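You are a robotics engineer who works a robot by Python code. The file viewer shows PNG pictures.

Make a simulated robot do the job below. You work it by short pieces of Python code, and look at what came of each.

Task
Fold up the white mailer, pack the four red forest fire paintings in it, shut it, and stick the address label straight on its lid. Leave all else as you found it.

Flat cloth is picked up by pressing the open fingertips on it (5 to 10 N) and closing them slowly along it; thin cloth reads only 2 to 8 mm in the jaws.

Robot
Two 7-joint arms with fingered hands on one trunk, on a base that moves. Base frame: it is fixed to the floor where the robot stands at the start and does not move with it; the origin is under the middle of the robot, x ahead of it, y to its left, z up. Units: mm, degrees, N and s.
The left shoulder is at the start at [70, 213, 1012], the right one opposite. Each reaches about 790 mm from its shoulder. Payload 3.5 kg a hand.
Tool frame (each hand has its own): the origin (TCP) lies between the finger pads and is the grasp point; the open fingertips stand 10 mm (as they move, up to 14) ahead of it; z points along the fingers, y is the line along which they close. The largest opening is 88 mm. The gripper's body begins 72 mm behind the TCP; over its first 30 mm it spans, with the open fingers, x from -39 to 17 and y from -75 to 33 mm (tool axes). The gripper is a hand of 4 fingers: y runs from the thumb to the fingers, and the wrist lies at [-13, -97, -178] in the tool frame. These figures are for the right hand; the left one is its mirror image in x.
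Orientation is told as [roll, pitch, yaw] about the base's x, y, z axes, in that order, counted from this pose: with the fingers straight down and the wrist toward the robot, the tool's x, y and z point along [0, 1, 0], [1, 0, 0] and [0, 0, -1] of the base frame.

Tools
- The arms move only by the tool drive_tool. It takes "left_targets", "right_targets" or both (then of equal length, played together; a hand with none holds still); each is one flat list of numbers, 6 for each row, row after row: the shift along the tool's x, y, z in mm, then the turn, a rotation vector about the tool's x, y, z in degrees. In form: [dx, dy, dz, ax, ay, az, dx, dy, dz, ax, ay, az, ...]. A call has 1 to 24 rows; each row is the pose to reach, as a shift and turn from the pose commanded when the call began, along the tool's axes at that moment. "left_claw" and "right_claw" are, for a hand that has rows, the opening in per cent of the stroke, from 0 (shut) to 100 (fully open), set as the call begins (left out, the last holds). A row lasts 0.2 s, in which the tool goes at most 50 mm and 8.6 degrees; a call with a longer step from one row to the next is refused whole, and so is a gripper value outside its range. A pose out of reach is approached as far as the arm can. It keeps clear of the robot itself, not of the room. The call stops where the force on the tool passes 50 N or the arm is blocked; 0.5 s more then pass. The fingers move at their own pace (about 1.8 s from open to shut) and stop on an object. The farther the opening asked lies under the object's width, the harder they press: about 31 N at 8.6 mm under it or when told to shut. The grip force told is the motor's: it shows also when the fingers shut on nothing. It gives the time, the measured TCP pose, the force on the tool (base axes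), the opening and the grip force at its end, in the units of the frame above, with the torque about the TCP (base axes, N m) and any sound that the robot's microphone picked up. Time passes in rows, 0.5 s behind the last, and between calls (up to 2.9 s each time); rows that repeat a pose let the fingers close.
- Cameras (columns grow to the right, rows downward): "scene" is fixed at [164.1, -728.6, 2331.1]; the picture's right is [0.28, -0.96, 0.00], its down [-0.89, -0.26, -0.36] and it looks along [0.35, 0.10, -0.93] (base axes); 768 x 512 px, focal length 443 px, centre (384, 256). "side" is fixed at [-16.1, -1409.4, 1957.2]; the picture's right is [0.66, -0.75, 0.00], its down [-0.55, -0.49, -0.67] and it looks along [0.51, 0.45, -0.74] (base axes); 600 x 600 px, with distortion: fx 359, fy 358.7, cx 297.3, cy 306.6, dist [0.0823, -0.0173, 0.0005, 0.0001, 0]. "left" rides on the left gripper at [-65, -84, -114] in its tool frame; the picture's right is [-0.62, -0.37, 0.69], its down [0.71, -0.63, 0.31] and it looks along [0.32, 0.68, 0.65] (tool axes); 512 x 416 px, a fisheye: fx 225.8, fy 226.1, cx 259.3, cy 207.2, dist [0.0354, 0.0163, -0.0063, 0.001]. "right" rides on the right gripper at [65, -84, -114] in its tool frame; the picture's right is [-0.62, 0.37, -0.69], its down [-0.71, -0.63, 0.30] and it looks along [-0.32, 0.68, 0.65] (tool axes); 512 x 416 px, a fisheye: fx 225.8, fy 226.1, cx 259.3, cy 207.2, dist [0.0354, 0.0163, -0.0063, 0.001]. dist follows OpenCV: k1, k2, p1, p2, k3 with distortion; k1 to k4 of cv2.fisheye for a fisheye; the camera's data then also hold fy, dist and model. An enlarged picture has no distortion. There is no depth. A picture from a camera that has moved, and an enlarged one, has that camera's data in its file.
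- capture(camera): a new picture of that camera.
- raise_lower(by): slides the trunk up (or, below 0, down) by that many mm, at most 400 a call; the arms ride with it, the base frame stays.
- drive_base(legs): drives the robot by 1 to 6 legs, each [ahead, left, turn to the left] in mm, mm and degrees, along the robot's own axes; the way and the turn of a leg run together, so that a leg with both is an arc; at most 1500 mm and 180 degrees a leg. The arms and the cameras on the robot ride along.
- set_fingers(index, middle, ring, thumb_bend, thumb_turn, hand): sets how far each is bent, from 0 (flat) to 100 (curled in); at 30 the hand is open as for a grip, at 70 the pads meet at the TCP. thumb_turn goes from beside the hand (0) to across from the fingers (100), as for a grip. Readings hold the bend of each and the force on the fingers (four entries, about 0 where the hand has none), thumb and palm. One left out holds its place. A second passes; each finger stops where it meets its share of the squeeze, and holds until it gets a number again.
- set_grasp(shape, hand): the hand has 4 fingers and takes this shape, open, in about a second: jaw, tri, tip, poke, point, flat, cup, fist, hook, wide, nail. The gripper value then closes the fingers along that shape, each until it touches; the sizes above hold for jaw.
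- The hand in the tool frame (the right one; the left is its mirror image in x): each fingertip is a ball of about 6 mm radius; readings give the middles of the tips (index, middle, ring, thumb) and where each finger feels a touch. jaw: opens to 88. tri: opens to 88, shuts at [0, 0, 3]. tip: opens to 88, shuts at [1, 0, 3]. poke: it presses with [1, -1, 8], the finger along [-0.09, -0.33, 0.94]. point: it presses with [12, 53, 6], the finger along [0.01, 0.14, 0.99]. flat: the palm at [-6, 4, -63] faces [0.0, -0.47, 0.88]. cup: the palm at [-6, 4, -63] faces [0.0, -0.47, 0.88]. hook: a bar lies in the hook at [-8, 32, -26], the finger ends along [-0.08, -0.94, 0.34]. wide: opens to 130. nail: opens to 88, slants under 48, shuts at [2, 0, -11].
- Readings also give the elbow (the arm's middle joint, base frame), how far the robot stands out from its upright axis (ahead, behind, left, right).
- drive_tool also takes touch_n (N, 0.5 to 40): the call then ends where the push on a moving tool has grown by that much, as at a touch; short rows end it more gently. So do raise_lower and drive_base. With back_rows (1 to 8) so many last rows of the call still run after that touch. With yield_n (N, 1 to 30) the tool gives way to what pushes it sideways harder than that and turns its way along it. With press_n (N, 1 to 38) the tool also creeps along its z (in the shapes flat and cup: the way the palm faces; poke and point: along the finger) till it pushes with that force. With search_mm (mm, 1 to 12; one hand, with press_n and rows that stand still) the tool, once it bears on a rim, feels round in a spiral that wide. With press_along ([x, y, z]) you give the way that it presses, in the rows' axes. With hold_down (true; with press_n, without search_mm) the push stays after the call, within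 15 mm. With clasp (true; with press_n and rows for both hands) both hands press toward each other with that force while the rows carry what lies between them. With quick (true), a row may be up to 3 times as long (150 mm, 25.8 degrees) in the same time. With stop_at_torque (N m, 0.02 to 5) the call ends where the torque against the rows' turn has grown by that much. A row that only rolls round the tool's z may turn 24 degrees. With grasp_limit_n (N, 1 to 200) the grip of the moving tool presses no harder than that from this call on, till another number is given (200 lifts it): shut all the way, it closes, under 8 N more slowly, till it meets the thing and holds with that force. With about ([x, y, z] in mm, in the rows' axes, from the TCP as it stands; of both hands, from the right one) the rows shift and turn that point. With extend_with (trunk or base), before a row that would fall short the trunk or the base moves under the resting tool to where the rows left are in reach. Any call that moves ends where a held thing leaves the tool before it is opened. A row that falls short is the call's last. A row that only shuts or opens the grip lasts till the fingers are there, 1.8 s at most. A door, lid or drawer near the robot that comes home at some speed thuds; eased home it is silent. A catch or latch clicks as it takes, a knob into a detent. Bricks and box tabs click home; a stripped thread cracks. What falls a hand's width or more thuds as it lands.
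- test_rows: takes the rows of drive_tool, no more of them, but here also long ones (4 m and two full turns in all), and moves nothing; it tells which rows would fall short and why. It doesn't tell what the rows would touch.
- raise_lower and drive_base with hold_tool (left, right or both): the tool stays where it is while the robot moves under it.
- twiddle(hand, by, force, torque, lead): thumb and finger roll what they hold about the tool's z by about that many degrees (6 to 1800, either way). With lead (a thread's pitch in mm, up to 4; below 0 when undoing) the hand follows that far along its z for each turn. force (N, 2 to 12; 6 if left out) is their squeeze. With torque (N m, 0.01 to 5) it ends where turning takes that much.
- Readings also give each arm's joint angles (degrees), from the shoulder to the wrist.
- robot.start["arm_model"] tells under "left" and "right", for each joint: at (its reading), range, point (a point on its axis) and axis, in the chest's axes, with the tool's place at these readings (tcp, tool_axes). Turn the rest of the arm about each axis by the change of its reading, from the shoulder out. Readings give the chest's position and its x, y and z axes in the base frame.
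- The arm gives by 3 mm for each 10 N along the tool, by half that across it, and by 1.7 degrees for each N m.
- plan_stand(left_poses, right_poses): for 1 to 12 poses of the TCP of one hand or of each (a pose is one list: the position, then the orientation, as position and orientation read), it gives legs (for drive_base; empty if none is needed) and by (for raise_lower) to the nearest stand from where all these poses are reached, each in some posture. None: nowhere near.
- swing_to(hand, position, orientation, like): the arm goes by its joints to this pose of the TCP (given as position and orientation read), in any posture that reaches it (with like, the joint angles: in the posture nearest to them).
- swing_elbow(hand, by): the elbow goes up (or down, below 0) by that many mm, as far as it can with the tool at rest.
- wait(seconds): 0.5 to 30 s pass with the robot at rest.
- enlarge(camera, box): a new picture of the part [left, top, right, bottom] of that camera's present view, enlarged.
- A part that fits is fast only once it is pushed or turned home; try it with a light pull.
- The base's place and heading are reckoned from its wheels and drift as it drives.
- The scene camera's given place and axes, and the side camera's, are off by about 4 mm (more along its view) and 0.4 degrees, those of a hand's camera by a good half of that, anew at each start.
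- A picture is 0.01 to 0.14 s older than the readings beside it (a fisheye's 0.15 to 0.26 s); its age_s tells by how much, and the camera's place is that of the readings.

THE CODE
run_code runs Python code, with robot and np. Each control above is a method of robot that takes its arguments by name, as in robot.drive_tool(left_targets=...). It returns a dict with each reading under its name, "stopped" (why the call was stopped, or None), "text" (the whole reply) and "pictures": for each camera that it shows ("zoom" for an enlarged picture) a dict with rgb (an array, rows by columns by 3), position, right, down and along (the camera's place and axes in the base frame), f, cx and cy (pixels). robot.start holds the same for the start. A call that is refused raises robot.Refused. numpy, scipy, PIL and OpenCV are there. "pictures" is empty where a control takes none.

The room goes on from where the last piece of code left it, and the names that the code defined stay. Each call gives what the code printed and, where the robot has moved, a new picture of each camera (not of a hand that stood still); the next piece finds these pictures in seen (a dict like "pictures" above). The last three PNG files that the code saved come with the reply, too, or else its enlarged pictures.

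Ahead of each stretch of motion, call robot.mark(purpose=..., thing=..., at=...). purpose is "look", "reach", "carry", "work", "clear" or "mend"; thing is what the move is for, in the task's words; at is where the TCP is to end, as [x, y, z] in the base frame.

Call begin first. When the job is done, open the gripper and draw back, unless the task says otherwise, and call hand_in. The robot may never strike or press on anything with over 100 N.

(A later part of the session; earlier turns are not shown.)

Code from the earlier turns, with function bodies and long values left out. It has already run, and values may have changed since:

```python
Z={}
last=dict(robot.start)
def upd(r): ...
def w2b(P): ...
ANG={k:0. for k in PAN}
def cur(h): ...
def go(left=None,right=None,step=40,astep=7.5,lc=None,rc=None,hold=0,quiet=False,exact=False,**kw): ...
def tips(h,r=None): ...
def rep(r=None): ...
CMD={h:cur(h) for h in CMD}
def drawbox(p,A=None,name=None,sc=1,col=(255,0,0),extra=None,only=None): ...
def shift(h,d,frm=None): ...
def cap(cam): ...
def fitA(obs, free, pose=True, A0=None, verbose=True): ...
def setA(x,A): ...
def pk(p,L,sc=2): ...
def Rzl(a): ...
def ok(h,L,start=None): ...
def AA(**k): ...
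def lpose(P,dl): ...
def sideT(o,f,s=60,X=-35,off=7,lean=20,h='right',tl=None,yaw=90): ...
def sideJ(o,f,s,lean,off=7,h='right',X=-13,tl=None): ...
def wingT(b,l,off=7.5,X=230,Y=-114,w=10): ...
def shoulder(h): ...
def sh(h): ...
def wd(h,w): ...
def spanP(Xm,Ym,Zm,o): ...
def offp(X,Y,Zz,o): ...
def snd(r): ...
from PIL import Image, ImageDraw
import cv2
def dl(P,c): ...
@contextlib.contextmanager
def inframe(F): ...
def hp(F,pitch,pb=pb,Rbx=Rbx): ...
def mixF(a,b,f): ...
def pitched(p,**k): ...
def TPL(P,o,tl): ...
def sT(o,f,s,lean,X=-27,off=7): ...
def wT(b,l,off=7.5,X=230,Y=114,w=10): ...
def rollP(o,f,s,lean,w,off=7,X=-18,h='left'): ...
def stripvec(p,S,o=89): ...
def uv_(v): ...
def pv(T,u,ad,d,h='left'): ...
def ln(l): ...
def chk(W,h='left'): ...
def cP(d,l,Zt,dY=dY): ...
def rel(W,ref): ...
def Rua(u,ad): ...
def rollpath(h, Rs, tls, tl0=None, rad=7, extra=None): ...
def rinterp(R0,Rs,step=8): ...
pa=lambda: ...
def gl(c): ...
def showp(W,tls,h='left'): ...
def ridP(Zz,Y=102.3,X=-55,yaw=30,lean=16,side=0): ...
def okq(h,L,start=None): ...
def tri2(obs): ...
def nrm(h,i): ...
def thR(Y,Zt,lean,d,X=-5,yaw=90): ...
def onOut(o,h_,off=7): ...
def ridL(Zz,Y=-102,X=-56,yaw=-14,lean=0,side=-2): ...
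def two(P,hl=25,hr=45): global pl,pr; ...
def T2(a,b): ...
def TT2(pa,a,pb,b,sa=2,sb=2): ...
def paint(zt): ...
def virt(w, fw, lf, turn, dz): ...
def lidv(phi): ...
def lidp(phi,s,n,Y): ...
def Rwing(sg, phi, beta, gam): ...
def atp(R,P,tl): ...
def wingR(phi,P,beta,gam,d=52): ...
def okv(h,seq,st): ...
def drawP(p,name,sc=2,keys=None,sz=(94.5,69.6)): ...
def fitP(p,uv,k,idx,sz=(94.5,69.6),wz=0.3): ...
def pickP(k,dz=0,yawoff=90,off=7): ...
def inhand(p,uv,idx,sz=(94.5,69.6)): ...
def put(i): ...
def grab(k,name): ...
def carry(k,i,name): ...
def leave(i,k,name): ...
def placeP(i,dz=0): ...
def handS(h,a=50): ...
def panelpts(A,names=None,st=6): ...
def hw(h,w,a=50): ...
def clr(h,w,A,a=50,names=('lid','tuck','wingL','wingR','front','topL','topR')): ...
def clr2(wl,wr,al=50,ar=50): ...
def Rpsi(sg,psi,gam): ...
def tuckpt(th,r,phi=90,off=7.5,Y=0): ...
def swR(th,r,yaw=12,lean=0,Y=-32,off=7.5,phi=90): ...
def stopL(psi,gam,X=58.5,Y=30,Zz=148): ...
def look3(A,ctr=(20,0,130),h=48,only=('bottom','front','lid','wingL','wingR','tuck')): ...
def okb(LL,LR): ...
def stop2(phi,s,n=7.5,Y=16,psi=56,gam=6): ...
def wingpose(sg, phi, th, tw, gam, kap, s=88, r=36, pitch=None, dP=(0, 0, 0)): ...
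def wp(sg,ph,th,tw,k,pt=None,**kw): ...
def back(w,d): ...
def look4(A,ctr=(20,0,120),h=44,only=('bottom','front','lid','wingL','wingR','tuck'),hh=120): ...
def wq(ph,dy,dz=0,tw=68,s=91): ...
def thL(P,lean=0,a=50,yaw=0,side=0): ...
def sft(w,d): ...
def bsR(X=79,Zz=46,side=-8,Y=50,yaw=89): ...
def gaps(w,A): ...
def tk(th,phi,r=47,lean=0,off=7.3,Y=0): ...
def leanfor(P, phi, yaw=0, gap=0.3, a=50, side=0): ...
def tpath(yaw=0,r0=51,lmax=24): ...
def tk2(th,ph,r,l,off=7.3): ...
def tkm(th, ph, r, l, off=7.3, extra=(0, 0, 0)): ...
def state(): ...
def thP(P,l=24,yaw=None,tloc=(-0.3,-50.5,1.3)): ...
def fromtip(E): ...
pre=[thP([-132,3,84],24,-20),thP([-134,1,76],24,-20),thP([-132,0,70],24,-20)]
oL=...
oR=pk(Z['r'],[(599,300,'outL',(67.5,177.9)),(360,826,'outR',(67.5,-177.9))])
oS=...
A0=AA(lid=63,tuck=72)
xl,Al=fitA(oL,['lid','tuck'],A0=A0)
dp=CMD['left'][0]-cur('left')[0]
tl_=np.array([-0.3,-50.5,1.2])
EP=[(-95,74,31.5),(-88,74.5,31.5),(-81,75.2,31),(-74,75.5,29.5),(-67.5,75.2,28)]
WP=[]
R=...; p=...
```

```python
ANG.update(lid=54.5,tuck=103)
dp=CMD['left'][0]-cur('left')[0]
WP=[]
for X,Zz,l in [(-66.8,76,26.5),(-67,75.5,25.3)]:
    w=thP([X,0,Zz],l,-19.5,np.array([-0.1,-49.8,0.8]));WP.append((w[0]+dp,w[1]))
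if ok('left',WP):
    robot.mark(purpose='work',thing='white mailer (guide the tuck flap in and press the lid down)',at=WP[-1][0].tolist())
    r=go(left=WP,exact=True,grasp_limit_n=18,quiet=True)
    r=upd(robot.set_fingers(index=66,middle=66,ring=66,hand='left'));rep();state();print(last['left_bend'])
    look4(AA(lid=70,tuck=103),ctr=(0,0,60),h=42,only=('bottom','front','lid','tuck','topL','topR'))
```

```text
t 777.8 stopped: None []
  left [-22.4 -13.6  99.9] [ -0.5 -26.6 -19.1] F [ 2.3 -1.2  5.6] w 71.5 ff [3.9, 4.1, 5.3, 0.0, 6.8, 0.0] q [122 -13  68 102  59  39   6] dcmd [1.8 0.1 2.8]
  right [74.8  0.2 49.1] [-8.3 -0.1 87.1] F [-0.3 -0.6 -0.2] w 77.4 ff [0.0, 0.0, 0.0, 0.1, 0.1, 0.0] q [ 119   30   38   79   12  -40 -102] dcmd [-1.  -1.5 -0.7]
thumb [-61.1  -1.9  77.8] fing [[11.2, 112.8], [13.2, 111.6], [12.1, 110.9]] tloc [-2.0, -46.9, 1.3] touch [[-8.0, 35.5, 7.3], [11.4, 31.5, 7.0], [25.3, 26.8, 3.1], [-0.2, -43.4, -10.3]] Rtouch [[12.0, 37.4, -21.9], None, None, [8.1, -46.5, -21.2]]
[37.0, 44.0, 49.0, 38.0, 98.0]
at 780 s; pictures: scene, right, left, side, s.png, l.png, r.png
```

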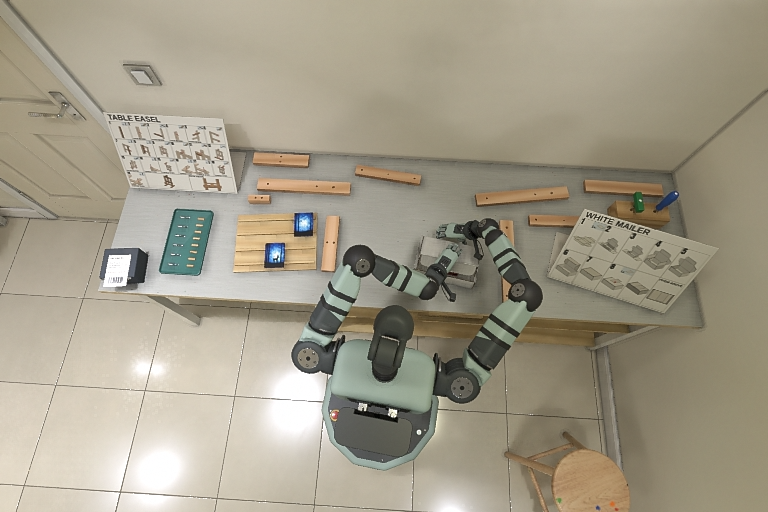

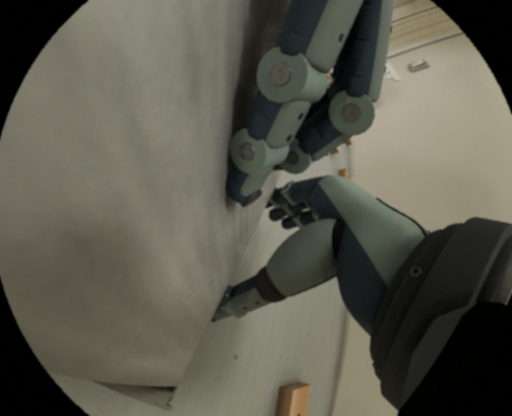

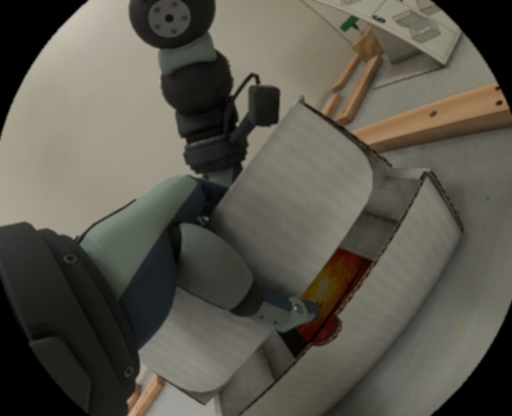

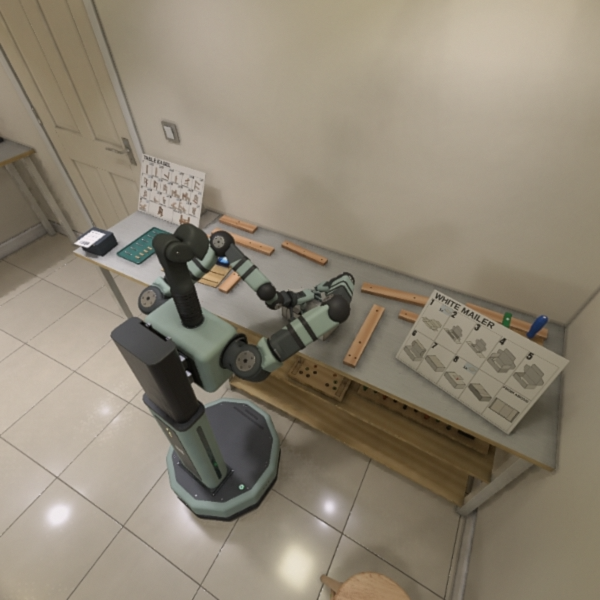

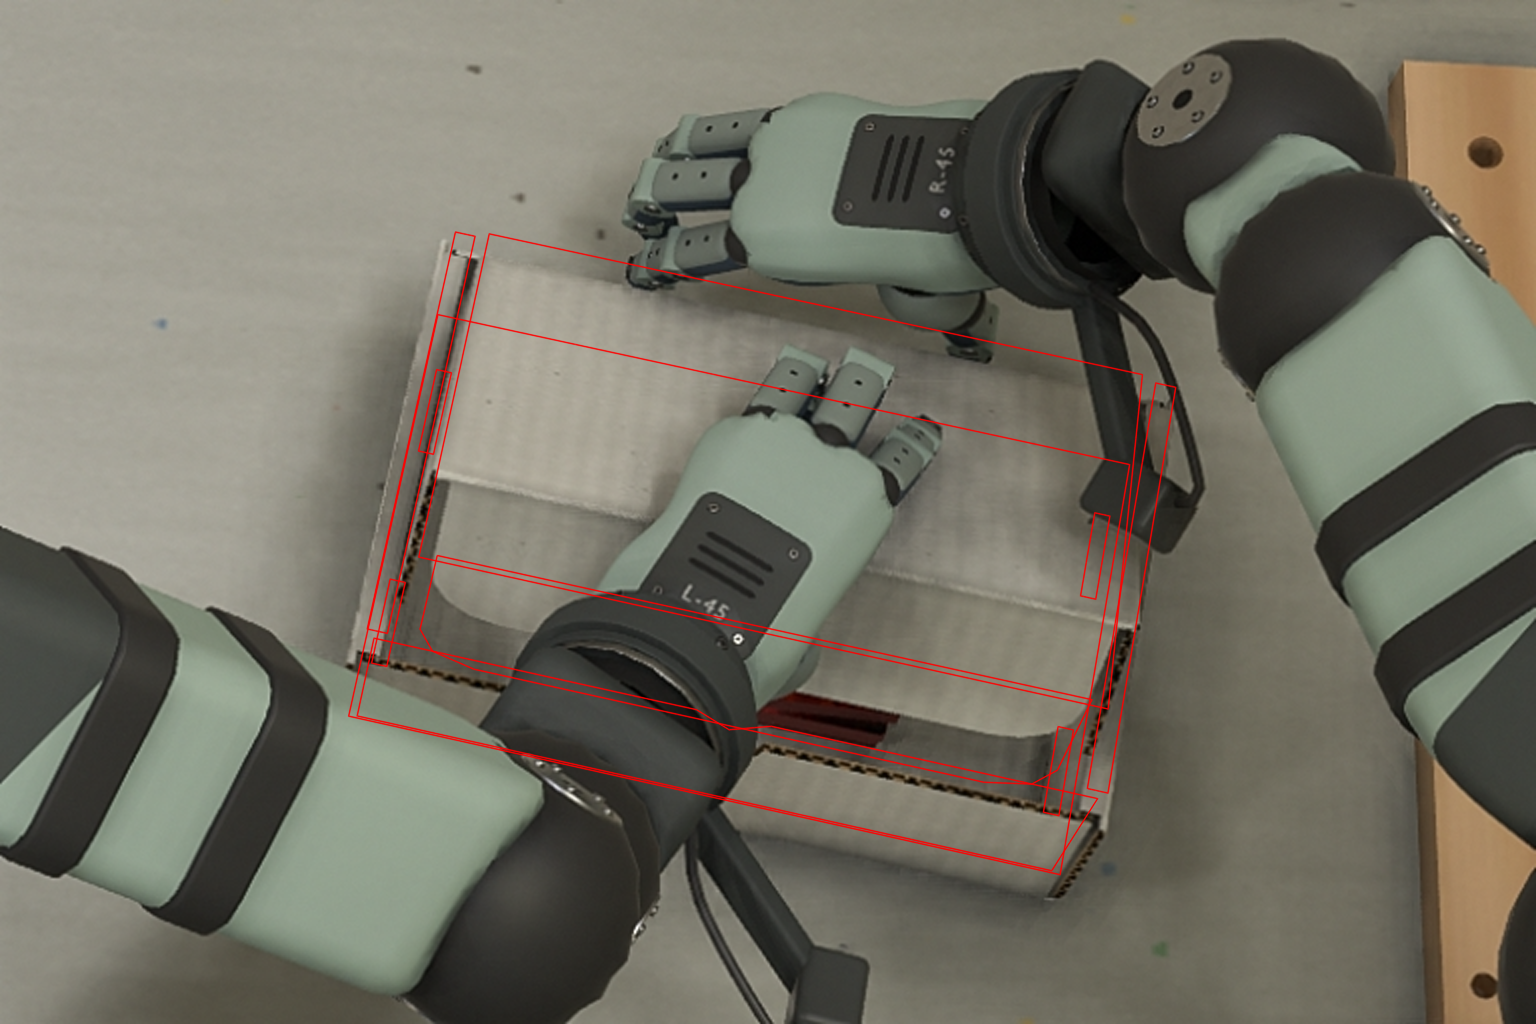

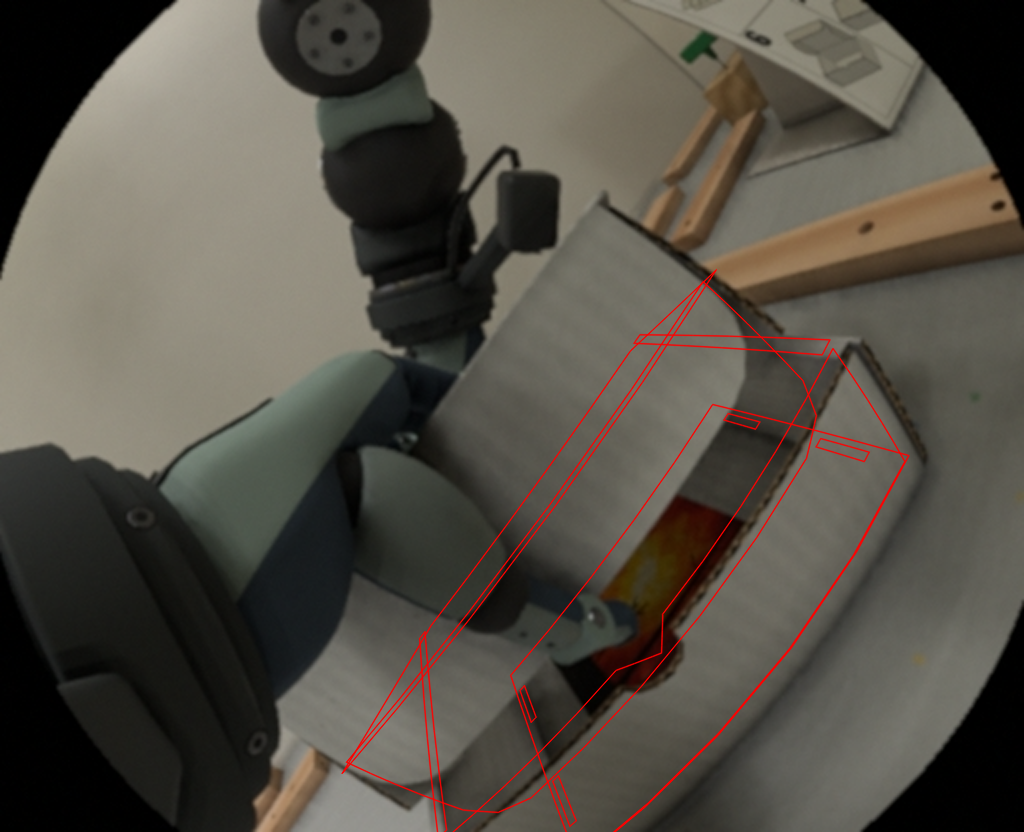

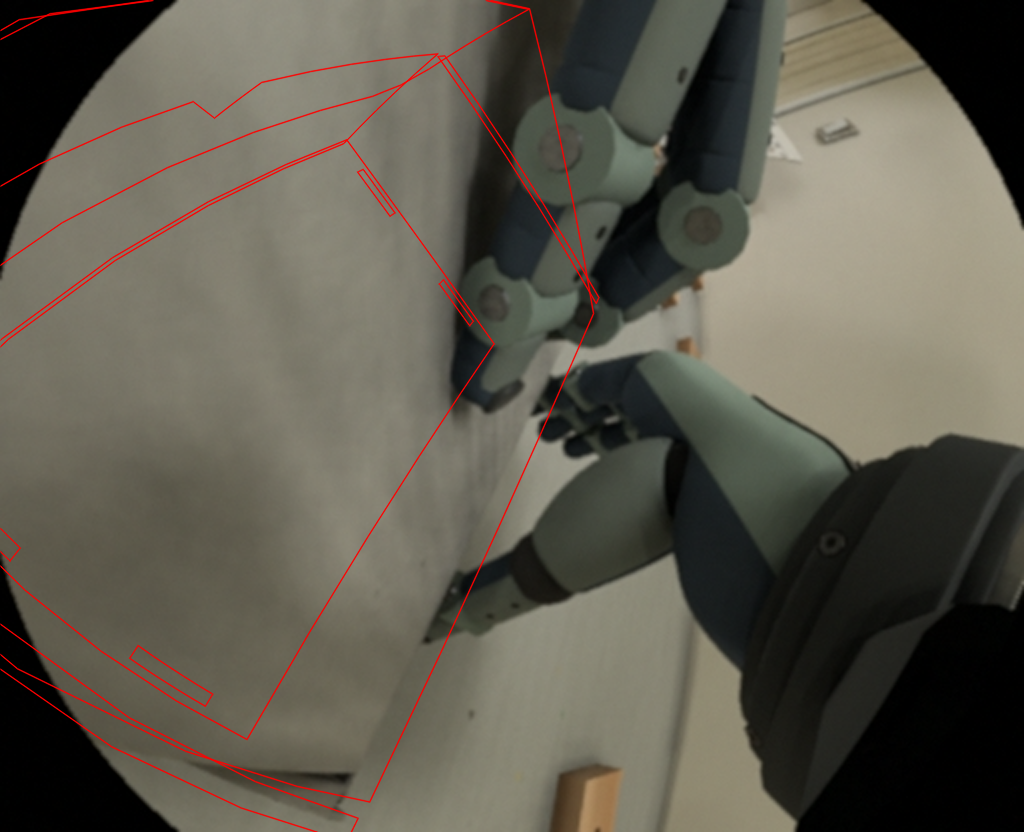

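```python
oL=pk(Z['l'],[(604,193,'lid',(265.7,-97.6)),(927,461,'outR',(-67.5,-107.5)),(864,338,'outR',(-67.5,-177.9)),(738,408,'tuck',(328.8,-74.9)),(672,679,'front',(-125.2,0))])
oR=pk(Z['r'],[(339,822,'outR',(67.5,-177.9))])
oS=pk(Z['s'],[(443,239,'outL',(67.5,177.9)),(1107,830,'outR',(-67.5,-177.9)),(347,663,'outL',(-67.5,177.9)),(1178,398,'outR',(67.5,-177.9)),(1005,737,'tuck',(328.8,-74.9)),(1057,899,'outR',(-67.5,-107.5)),(433,470,'lid',(265.7,97.6)),(1140,628,'lid',(265.7,-97.6))])
A0=AA(lid=53,tuck=112)
fitA(oL,['lid','tuck'],A0=A0);fitA(oS,['lid','tuck'],A0=A0);x,A=fitA(oL+oR+oS,['lid','tuck'],A0=A0)
setA(x,A);print('tip',tuckpt(A['tuck'],63.1,90-A['lid'],0));state();print(tips('right'))
p,R=cur('left');print('touch',[w2b(p+R@np.array(t)).round(1) for t in last['left_touch']])
Image.fromarray(cv2.resize(Z['l']['rgb'].astype(np.uint8)[250:370,230:370],None,fx=7,fy=7,interpolation=cv2.INTER_CUBIC)).save('c.png')
drawbox(Z['l'],A,'l.png',2,only=('front','lid','tuck','topL','topR'))
```

```text
pose [ 769.2 -815.7    3.4] angles {'lid': 52.3, 'tuck': 114.2} 
res [ 0.8  0.5  0.4  2.3 -1.8  1.9  0.  -4.3  1.8 -0.6]
pose [ 772.9 -817.3    2.3] angles {'lid': 52.2, 'tuck': 110.6} 
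res [ 3.7  1.1 -2.7 -1.   4.2 -0.2 -2.4 -0.1  0.5  0.1 -2.   0.2  0.9  0.5 -0.2 -0.3]
pose [ 772.2 -816.7    2.5] angles {'lid': 52.1, 'tuck': 111.1} 
res [ 0.1  0.2 -0.7  1.9 -2.8  1.7  0.5 -5.2  0.3 -2.6 -0.9  2.2  2.8  1.8 -3.2 -0.7  3.6  0.6 -3.2  0.1  0.1 -0.3 -2.5  0.5  0.3  0.9 -0.7 -0.4]
tip [-53.8   0.   89.1]
thumb [-53.   -2.7  77.8] fing [[19.3, 112.8], [21.3, 111.6], [20.2, 110.9]] tloc [-2.0, -46.9, 1.3] touch [[-8.0, 35.5, 7.3], [11.4, 31.5, 7.0], [25.3, 26.8, 3.1], [-0.2, -43.4, -10.3]] Rtouch [[12.0, 37.4, -21.9], None, None, [8.1, -46.5, -21.2]]
[[ 79.4  47.3  46.9]
 [ 96.1  48.4  46.4]
 [108.1  47.3  52. ]
 [ 78.8 -47.4  47.3]]
touch [array([ 16.1, -33.5, 109.4]), array([ 19.1, -13.9, 107.7]), array([ 18.1,   1.2, 109. ]), array([-55.3,  -0.2,  89.7])]
at 780 s; pictures: c.png, l.png
```

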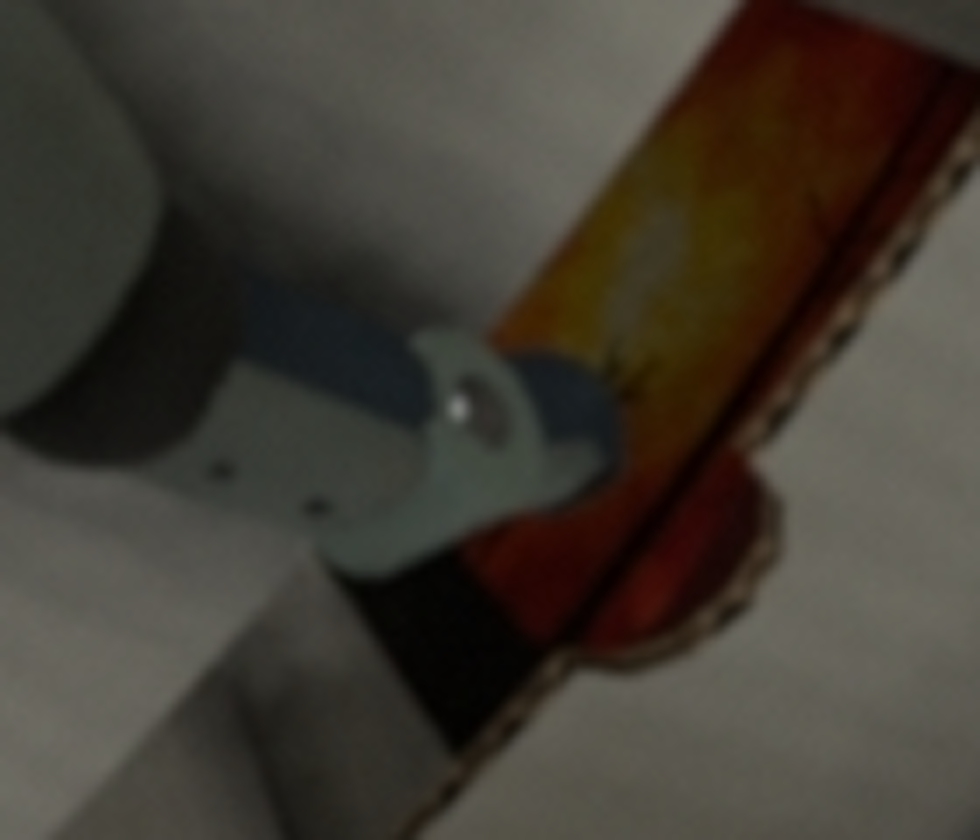

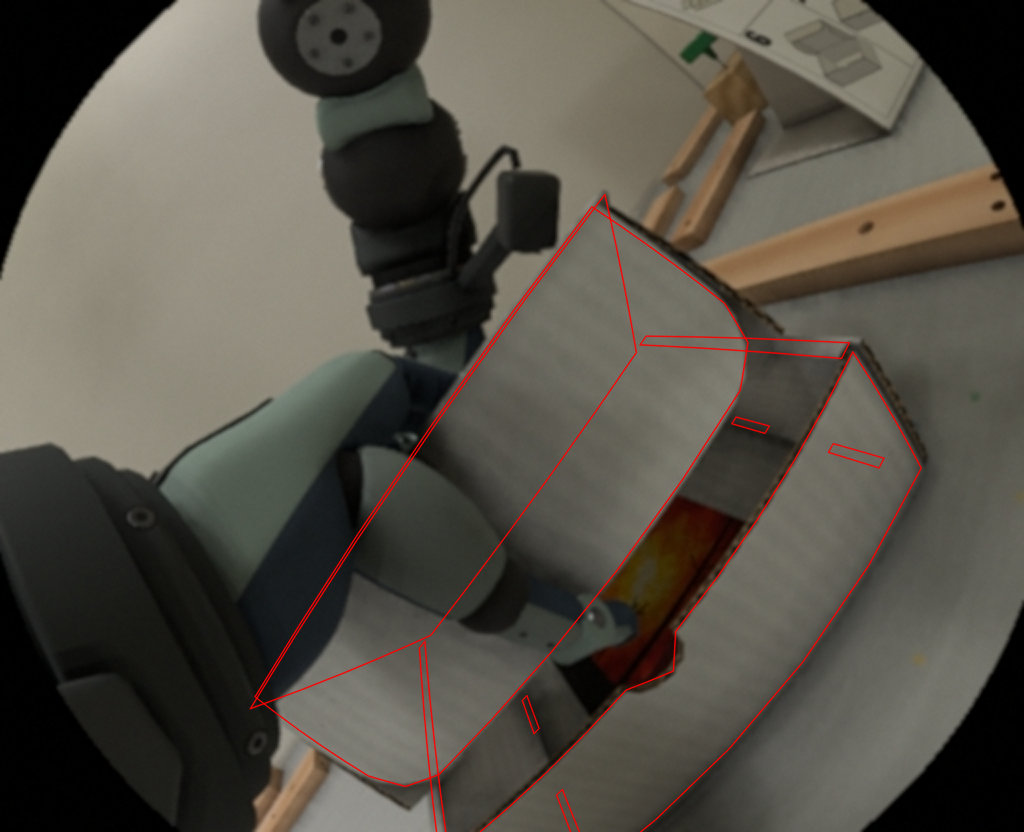

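```python
robot.mark(purpose='mend',thing='white mailer (free the tuck flap from the crook of the thumb)',at=CMD['left'][0].tolist())
r=upd(robot.set_fingers(thumb_bend=14,hand='left'));rep();state();print(last['left_bend'],tips('right'))
p,R=cur('left');print('touch',[t and w2b(p+R@np.array(t)).round(1) for t in last['left_touch']])
Z['l']=cap('left');drawbox(Z['l'],AA(),'l.png',2,only=('front','lid','tuck','topL','topR'))
```

```text
t 781.1 stopped: None []
  left [-17.4 -14.9  97.9] [ -0.6 -25.6 -19.2] F [-1.8 -0.   3. ] w 90.4 ff [0.6, 0.8, 1.1, 0.1, 1.5, 0.0] q [122 -13  68 102  59  38   5] dcmd [-1.3 -0.5  0.8]
  right [83.  -0.7 49.3] [-8.4 -0.1 87. ] F [ 0.4  0.1 -0.4] w 80.7 ff [0.0, 0.0, 0.1, 0.0, 0.0, 0.0] q [ 119   30   38   79   12  -40 -102] dcmd [-1.  -1.5 -0.5]
thumb [-75.    4.4  76. ] fing [[16.3, 110.2], [18.4, 109.0], [17.3, 108.4]] tloc [-1.1, -65.1, -6.9] touch [[-9.5, 35.7, 8.6], [10.1, 30.0, 7.1], [25.4, 25.1, 3.7], [2.3, -55.0, -11.7]] Rtouch [[12.0, 37.4, -21.9], None, None, [8.1, -46.5, -21.2]]
[38.0, 44.0, 48.0, 0.0, 100.0] [[ 79.6  49.4  46.6]
 [ 96.2  48.3  46.6]
 [108.2  47.3  52.2]
 [ 81.4 -50.1  48.8]]
touch [array([ 13.3, -35.8, 105.7]), array([ 14.4, -15.4, 104.4]), array([ 13.9,   1. , 105.2]), array([-68.2,   5.3,  84.7])]
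at 781 s; pictures: scene, left, side, l.png
```

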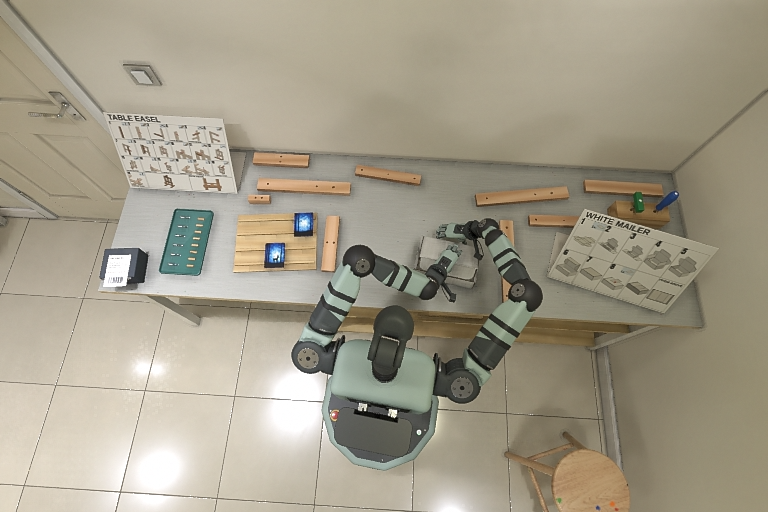

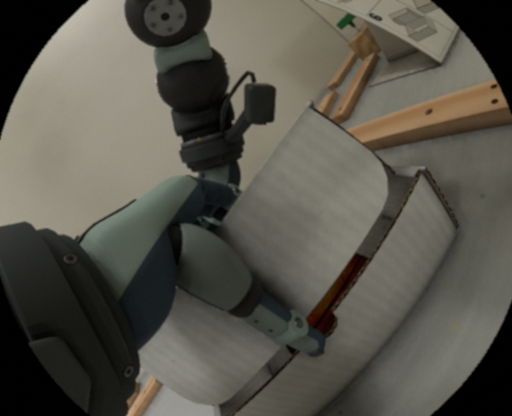

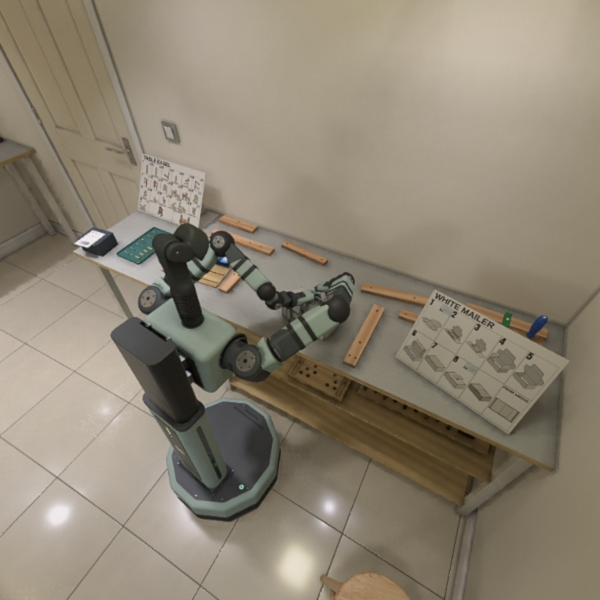

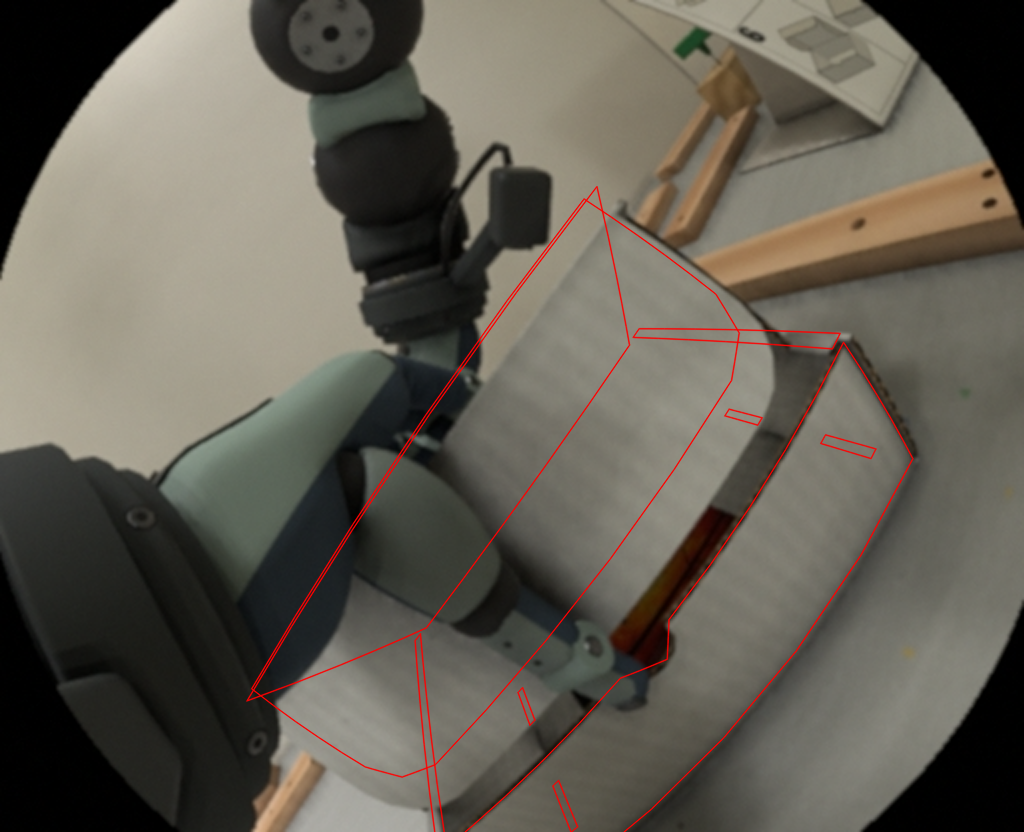

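```python
dp=CMD['left'][0]-cur('left')[0];tl_=np.array(last['left_fingertips'][3])
WP=[]
for X,Y,Zz,l in [(-72,3.3,75.8,24.8),(-69,2.3,75.4,23.9),(-66.3,1.5,75,23)]:
    w=thP([X,Y,Zz],l,-19.2,tl_);WP.append((w[0]+dp,w[1]))
if ok('left',WP):
    robot.mark(purpose='work',thing='white mailer (guide the tuck flap in and press the lid down)',at=WP[-1][0].tolist())
    r=go(left=WP,exact=True,quiet=True);state()
    r=upd(robot.set_fingers(index=57,middle=59,ring=60,hand='left'));rep();state();print(last['left_bend'])
    p,R=cur('left');print('touch',[t and w2b(p+R@np.array(t)).round(1) for t in last['left_touch']])
    look4(AA(lid=71,tuck=105),ctr=(0,0,60),h=42,only=('bottom','front','lid','tuck','topL','topR'))
```

```text
thumb [-65.6   2.3  73.3] fing [[27.1, 105.1], [29.1, 103.8], [27.9, 103.6]] tloc [-0.4, -66.0, -5.5] touch [[-10.0, 35.1, 8.7], [11.1, 30.5, 6.1], [24.9, 26.0, 4.2], [0.5, -56.8, -10.8]] Rtouch [[12.0, 37.4, -21.9], None, None, [8.1, -46.5, -21.2]]
t 785.2 stopped: None []
  left [ -5.7 -16.3  94.8] [ -0.2 -23.4 -19.1] F [1.8 1.5 4.5] w 85.5 ff [0.0, 4.1, 2.8, 0.0, 3.0, 0.1] q [122 -13  67  98  57  34   1] dcmd [0.8 1.3 1.5]
  right [83.1 -0.5 49.2] [-8.4 -0.1 87. ] F [1.  0.6 0.6] w 80.7 ff [0.0, 0.0, 0.1, 0.0, 0.1, 0.1] q [ 119   30   38   79   12  -40 -102] dcmd [-0.8 -1.3 -0.6]
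thumb [-60.6   2.4  73.9] fing [[29.5, 105.6], [28.0, 102.5], [25.0, 104.2]] tloc [-0.6, -62.4, -4.2] touch [None, [8.5, 28.4, 8.6], [23.3, 21.8, 4.3], [0.6, -56.1, -4.8]] Rtouch [[12.0, 37.4, -21.9], None, None, [8.1, -46.5, -21.2]]
[39.0, 47.0, 52.0, 12.0, 97.0]
touch [None, array([ 24.9, -18. ,  98.2]), array([22.4, -1.4, 99.5]), array([-56. ,   1.7,  76.9])]
at 788 s; pictures: scene, left, side, s.png, l.png, r.png
```

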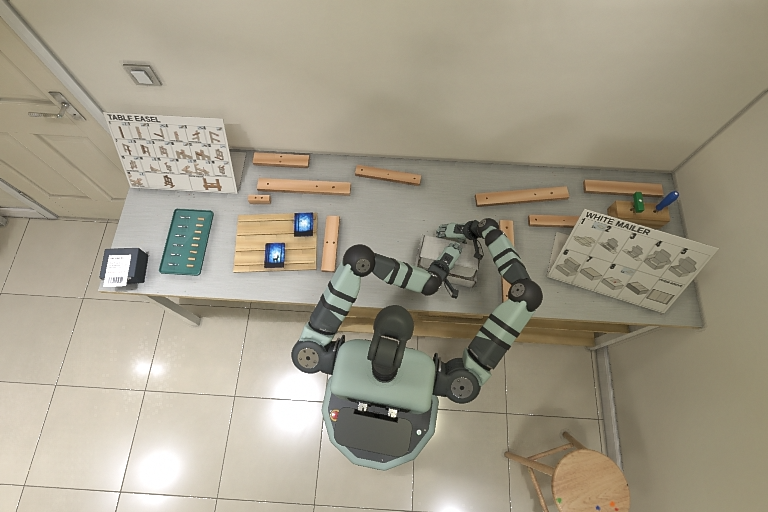

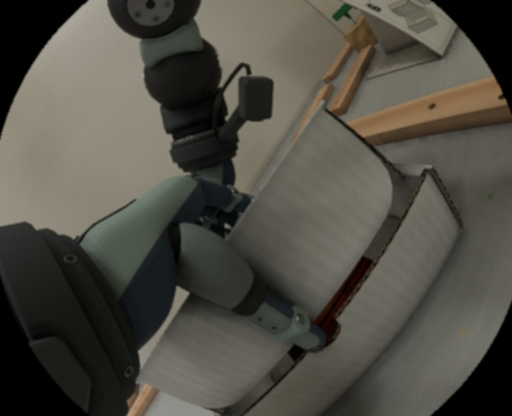

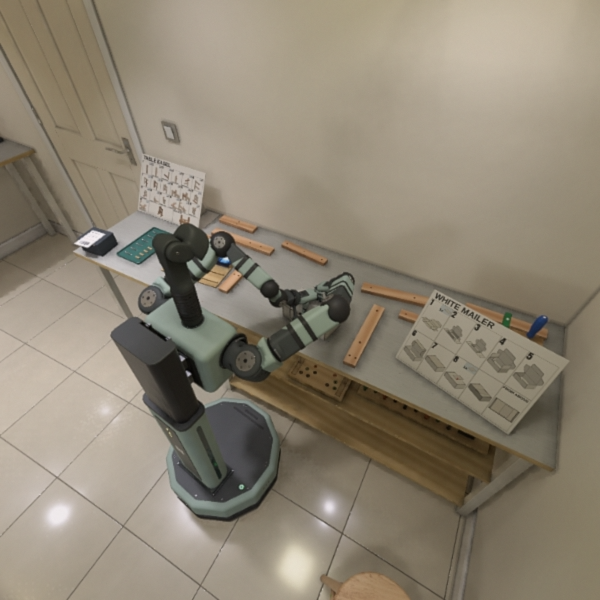

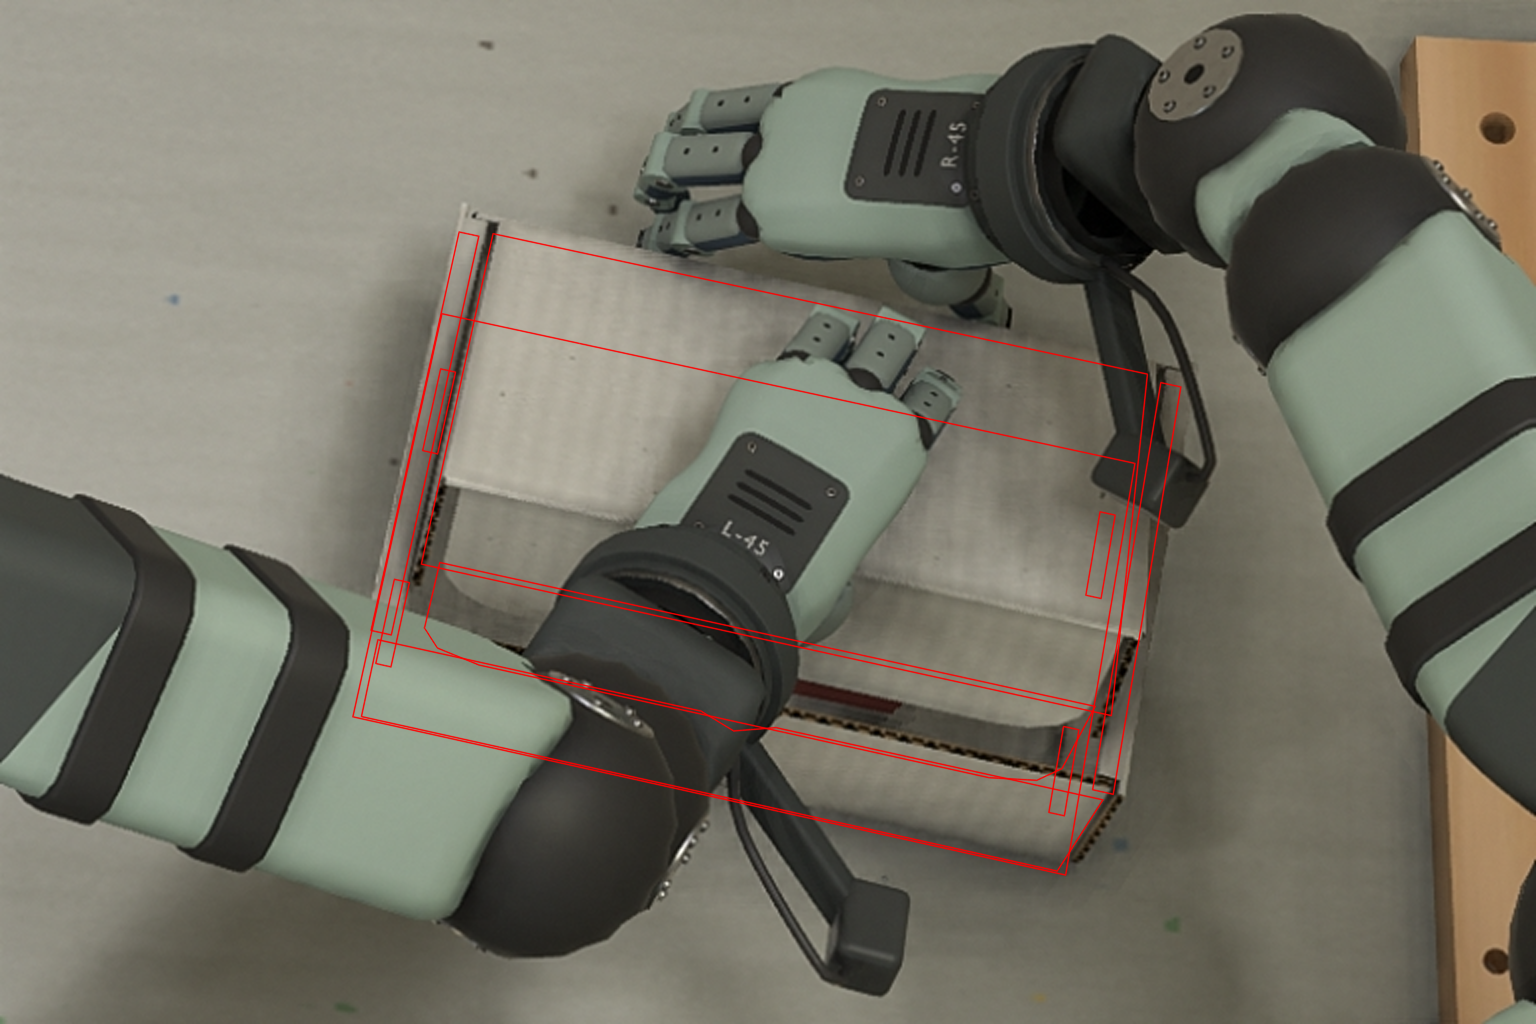

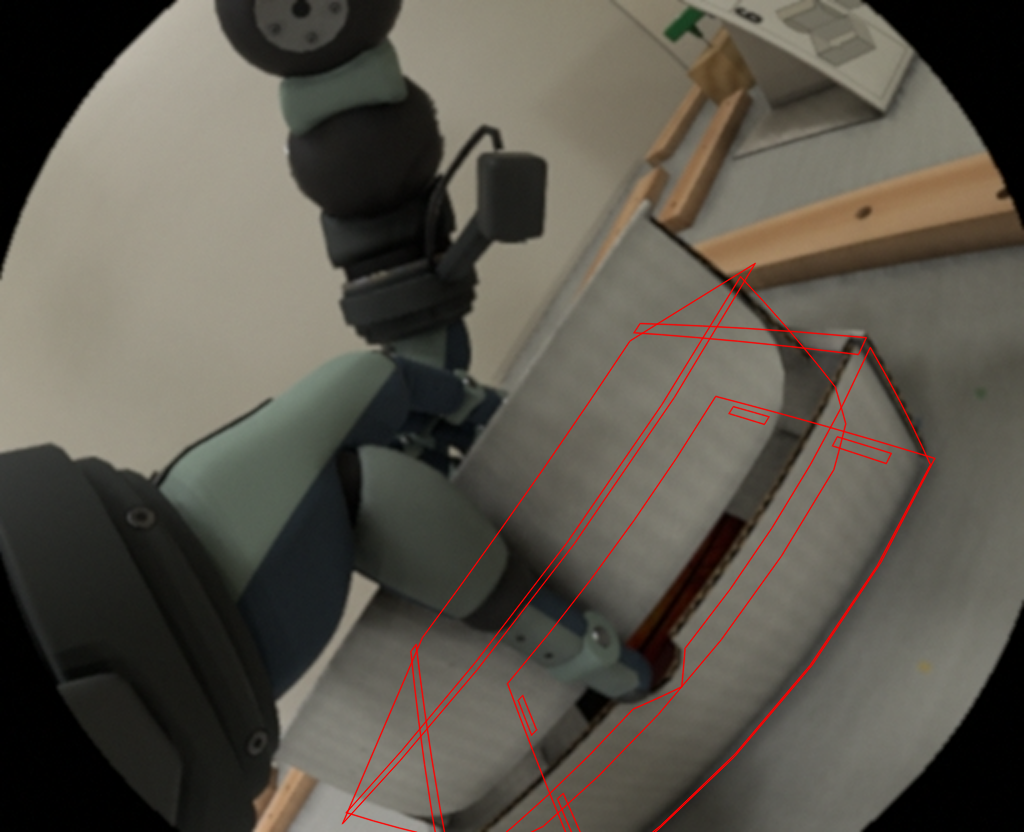

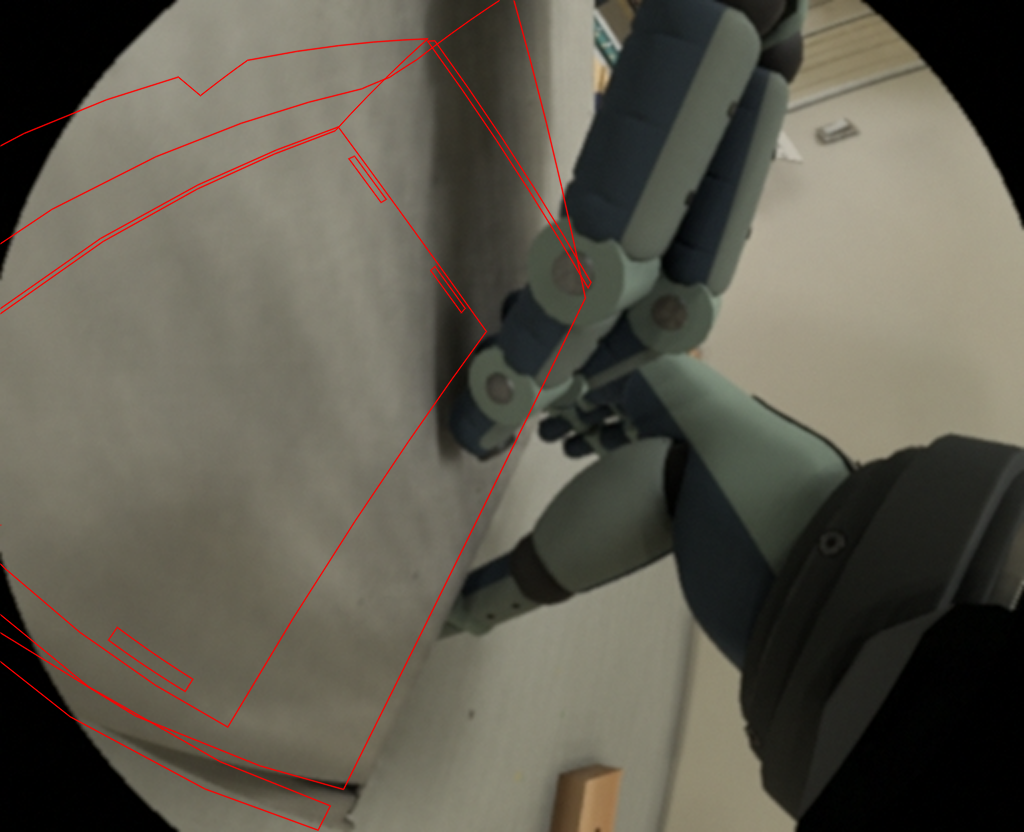

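```python
setA([775.3,-817.2,2.5],AA(lid=57,tuck=108));state()
LL=[shift('left',d) for d in ([-0.2,-0.8,-2],[-0.4,-1.6,-4],[-0.6,-2.4,-6],[-0.8,-2.8,-8])]
if ok('left',LL):
    r=go(left=LL,exact=True,touch_n=12,hold=1);state();print(last['left_bend'])
    p,R=cur('left');print('touch',[t and w2b(p+R@np.array(t)).round(1) for t in last['left_touch']])
    look4(AA(lid=64,tuck=108),ctr=(0,0,60),h=42,only=('bottom','front','lid','tuck','topL','topR'))
```

```text
thumb [-63.7   3.   73.9] fing [[26.4, 105.6], [24.9, 102.5], [21.9, 104.2]] tloc [-0.6, -62.4, -4.2] touch [None, [8.5, 28.4, 8.6], [23.3, 21.8, 4.3], [0.6, -56.1, -4.8]] Rtouch [[12.0, 37.4, -21.9], None, None, [8.1, -46.5, -21.2]]
t 790.9 stopped: None ["left joints allow a turn about the tool's z of: [130.0, -10.0]"]
  left [-11.1 -17.8  90.1] [  0.  -24.2 -18.9] F [-3.1  3.5 10.3] w 85.9 ff [0.0, 7.5, 4.1, 0.0, 5.5, 0.0] q [121 -14  67  98  57  36   2] dcmd [-0.7  2.   4.8]
  right [80.1  0.1 50.8] [-8.4 -0.1 87. ] F [0.8 0.4 0.3] w 80.7 ff [0.0, 0.0, 0.1, 0.1, 0.4, 0.0] q [ 119   29   38   79   12  -40 -102] dcmd [-0.8 -1.2  1. ]
thumb [-65.8   0.6  68.4] fing [[22.5, 100.6], [23.1, 99.2], [19.7, 99.2]] tloc [-0.6, -62.4, -4.2] touch [None, [8.2, 30.9, 9.7], [22.8, 23.9, 5.4], [0.1, -31.0, -41.5]] Rtouch [None, None, None, [8.8, -42.9, -21.5]]
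[39.0, 46.0, 52.0, 11.0, 98.0]
touch [None, array([ 22. , -20.5,  93.9]), array([19., -4., 95.]), array([-53.9,  -3.1, 115.3])]
at 793 s; pictures: scene, left, side, s.png, l.png, r.png
```

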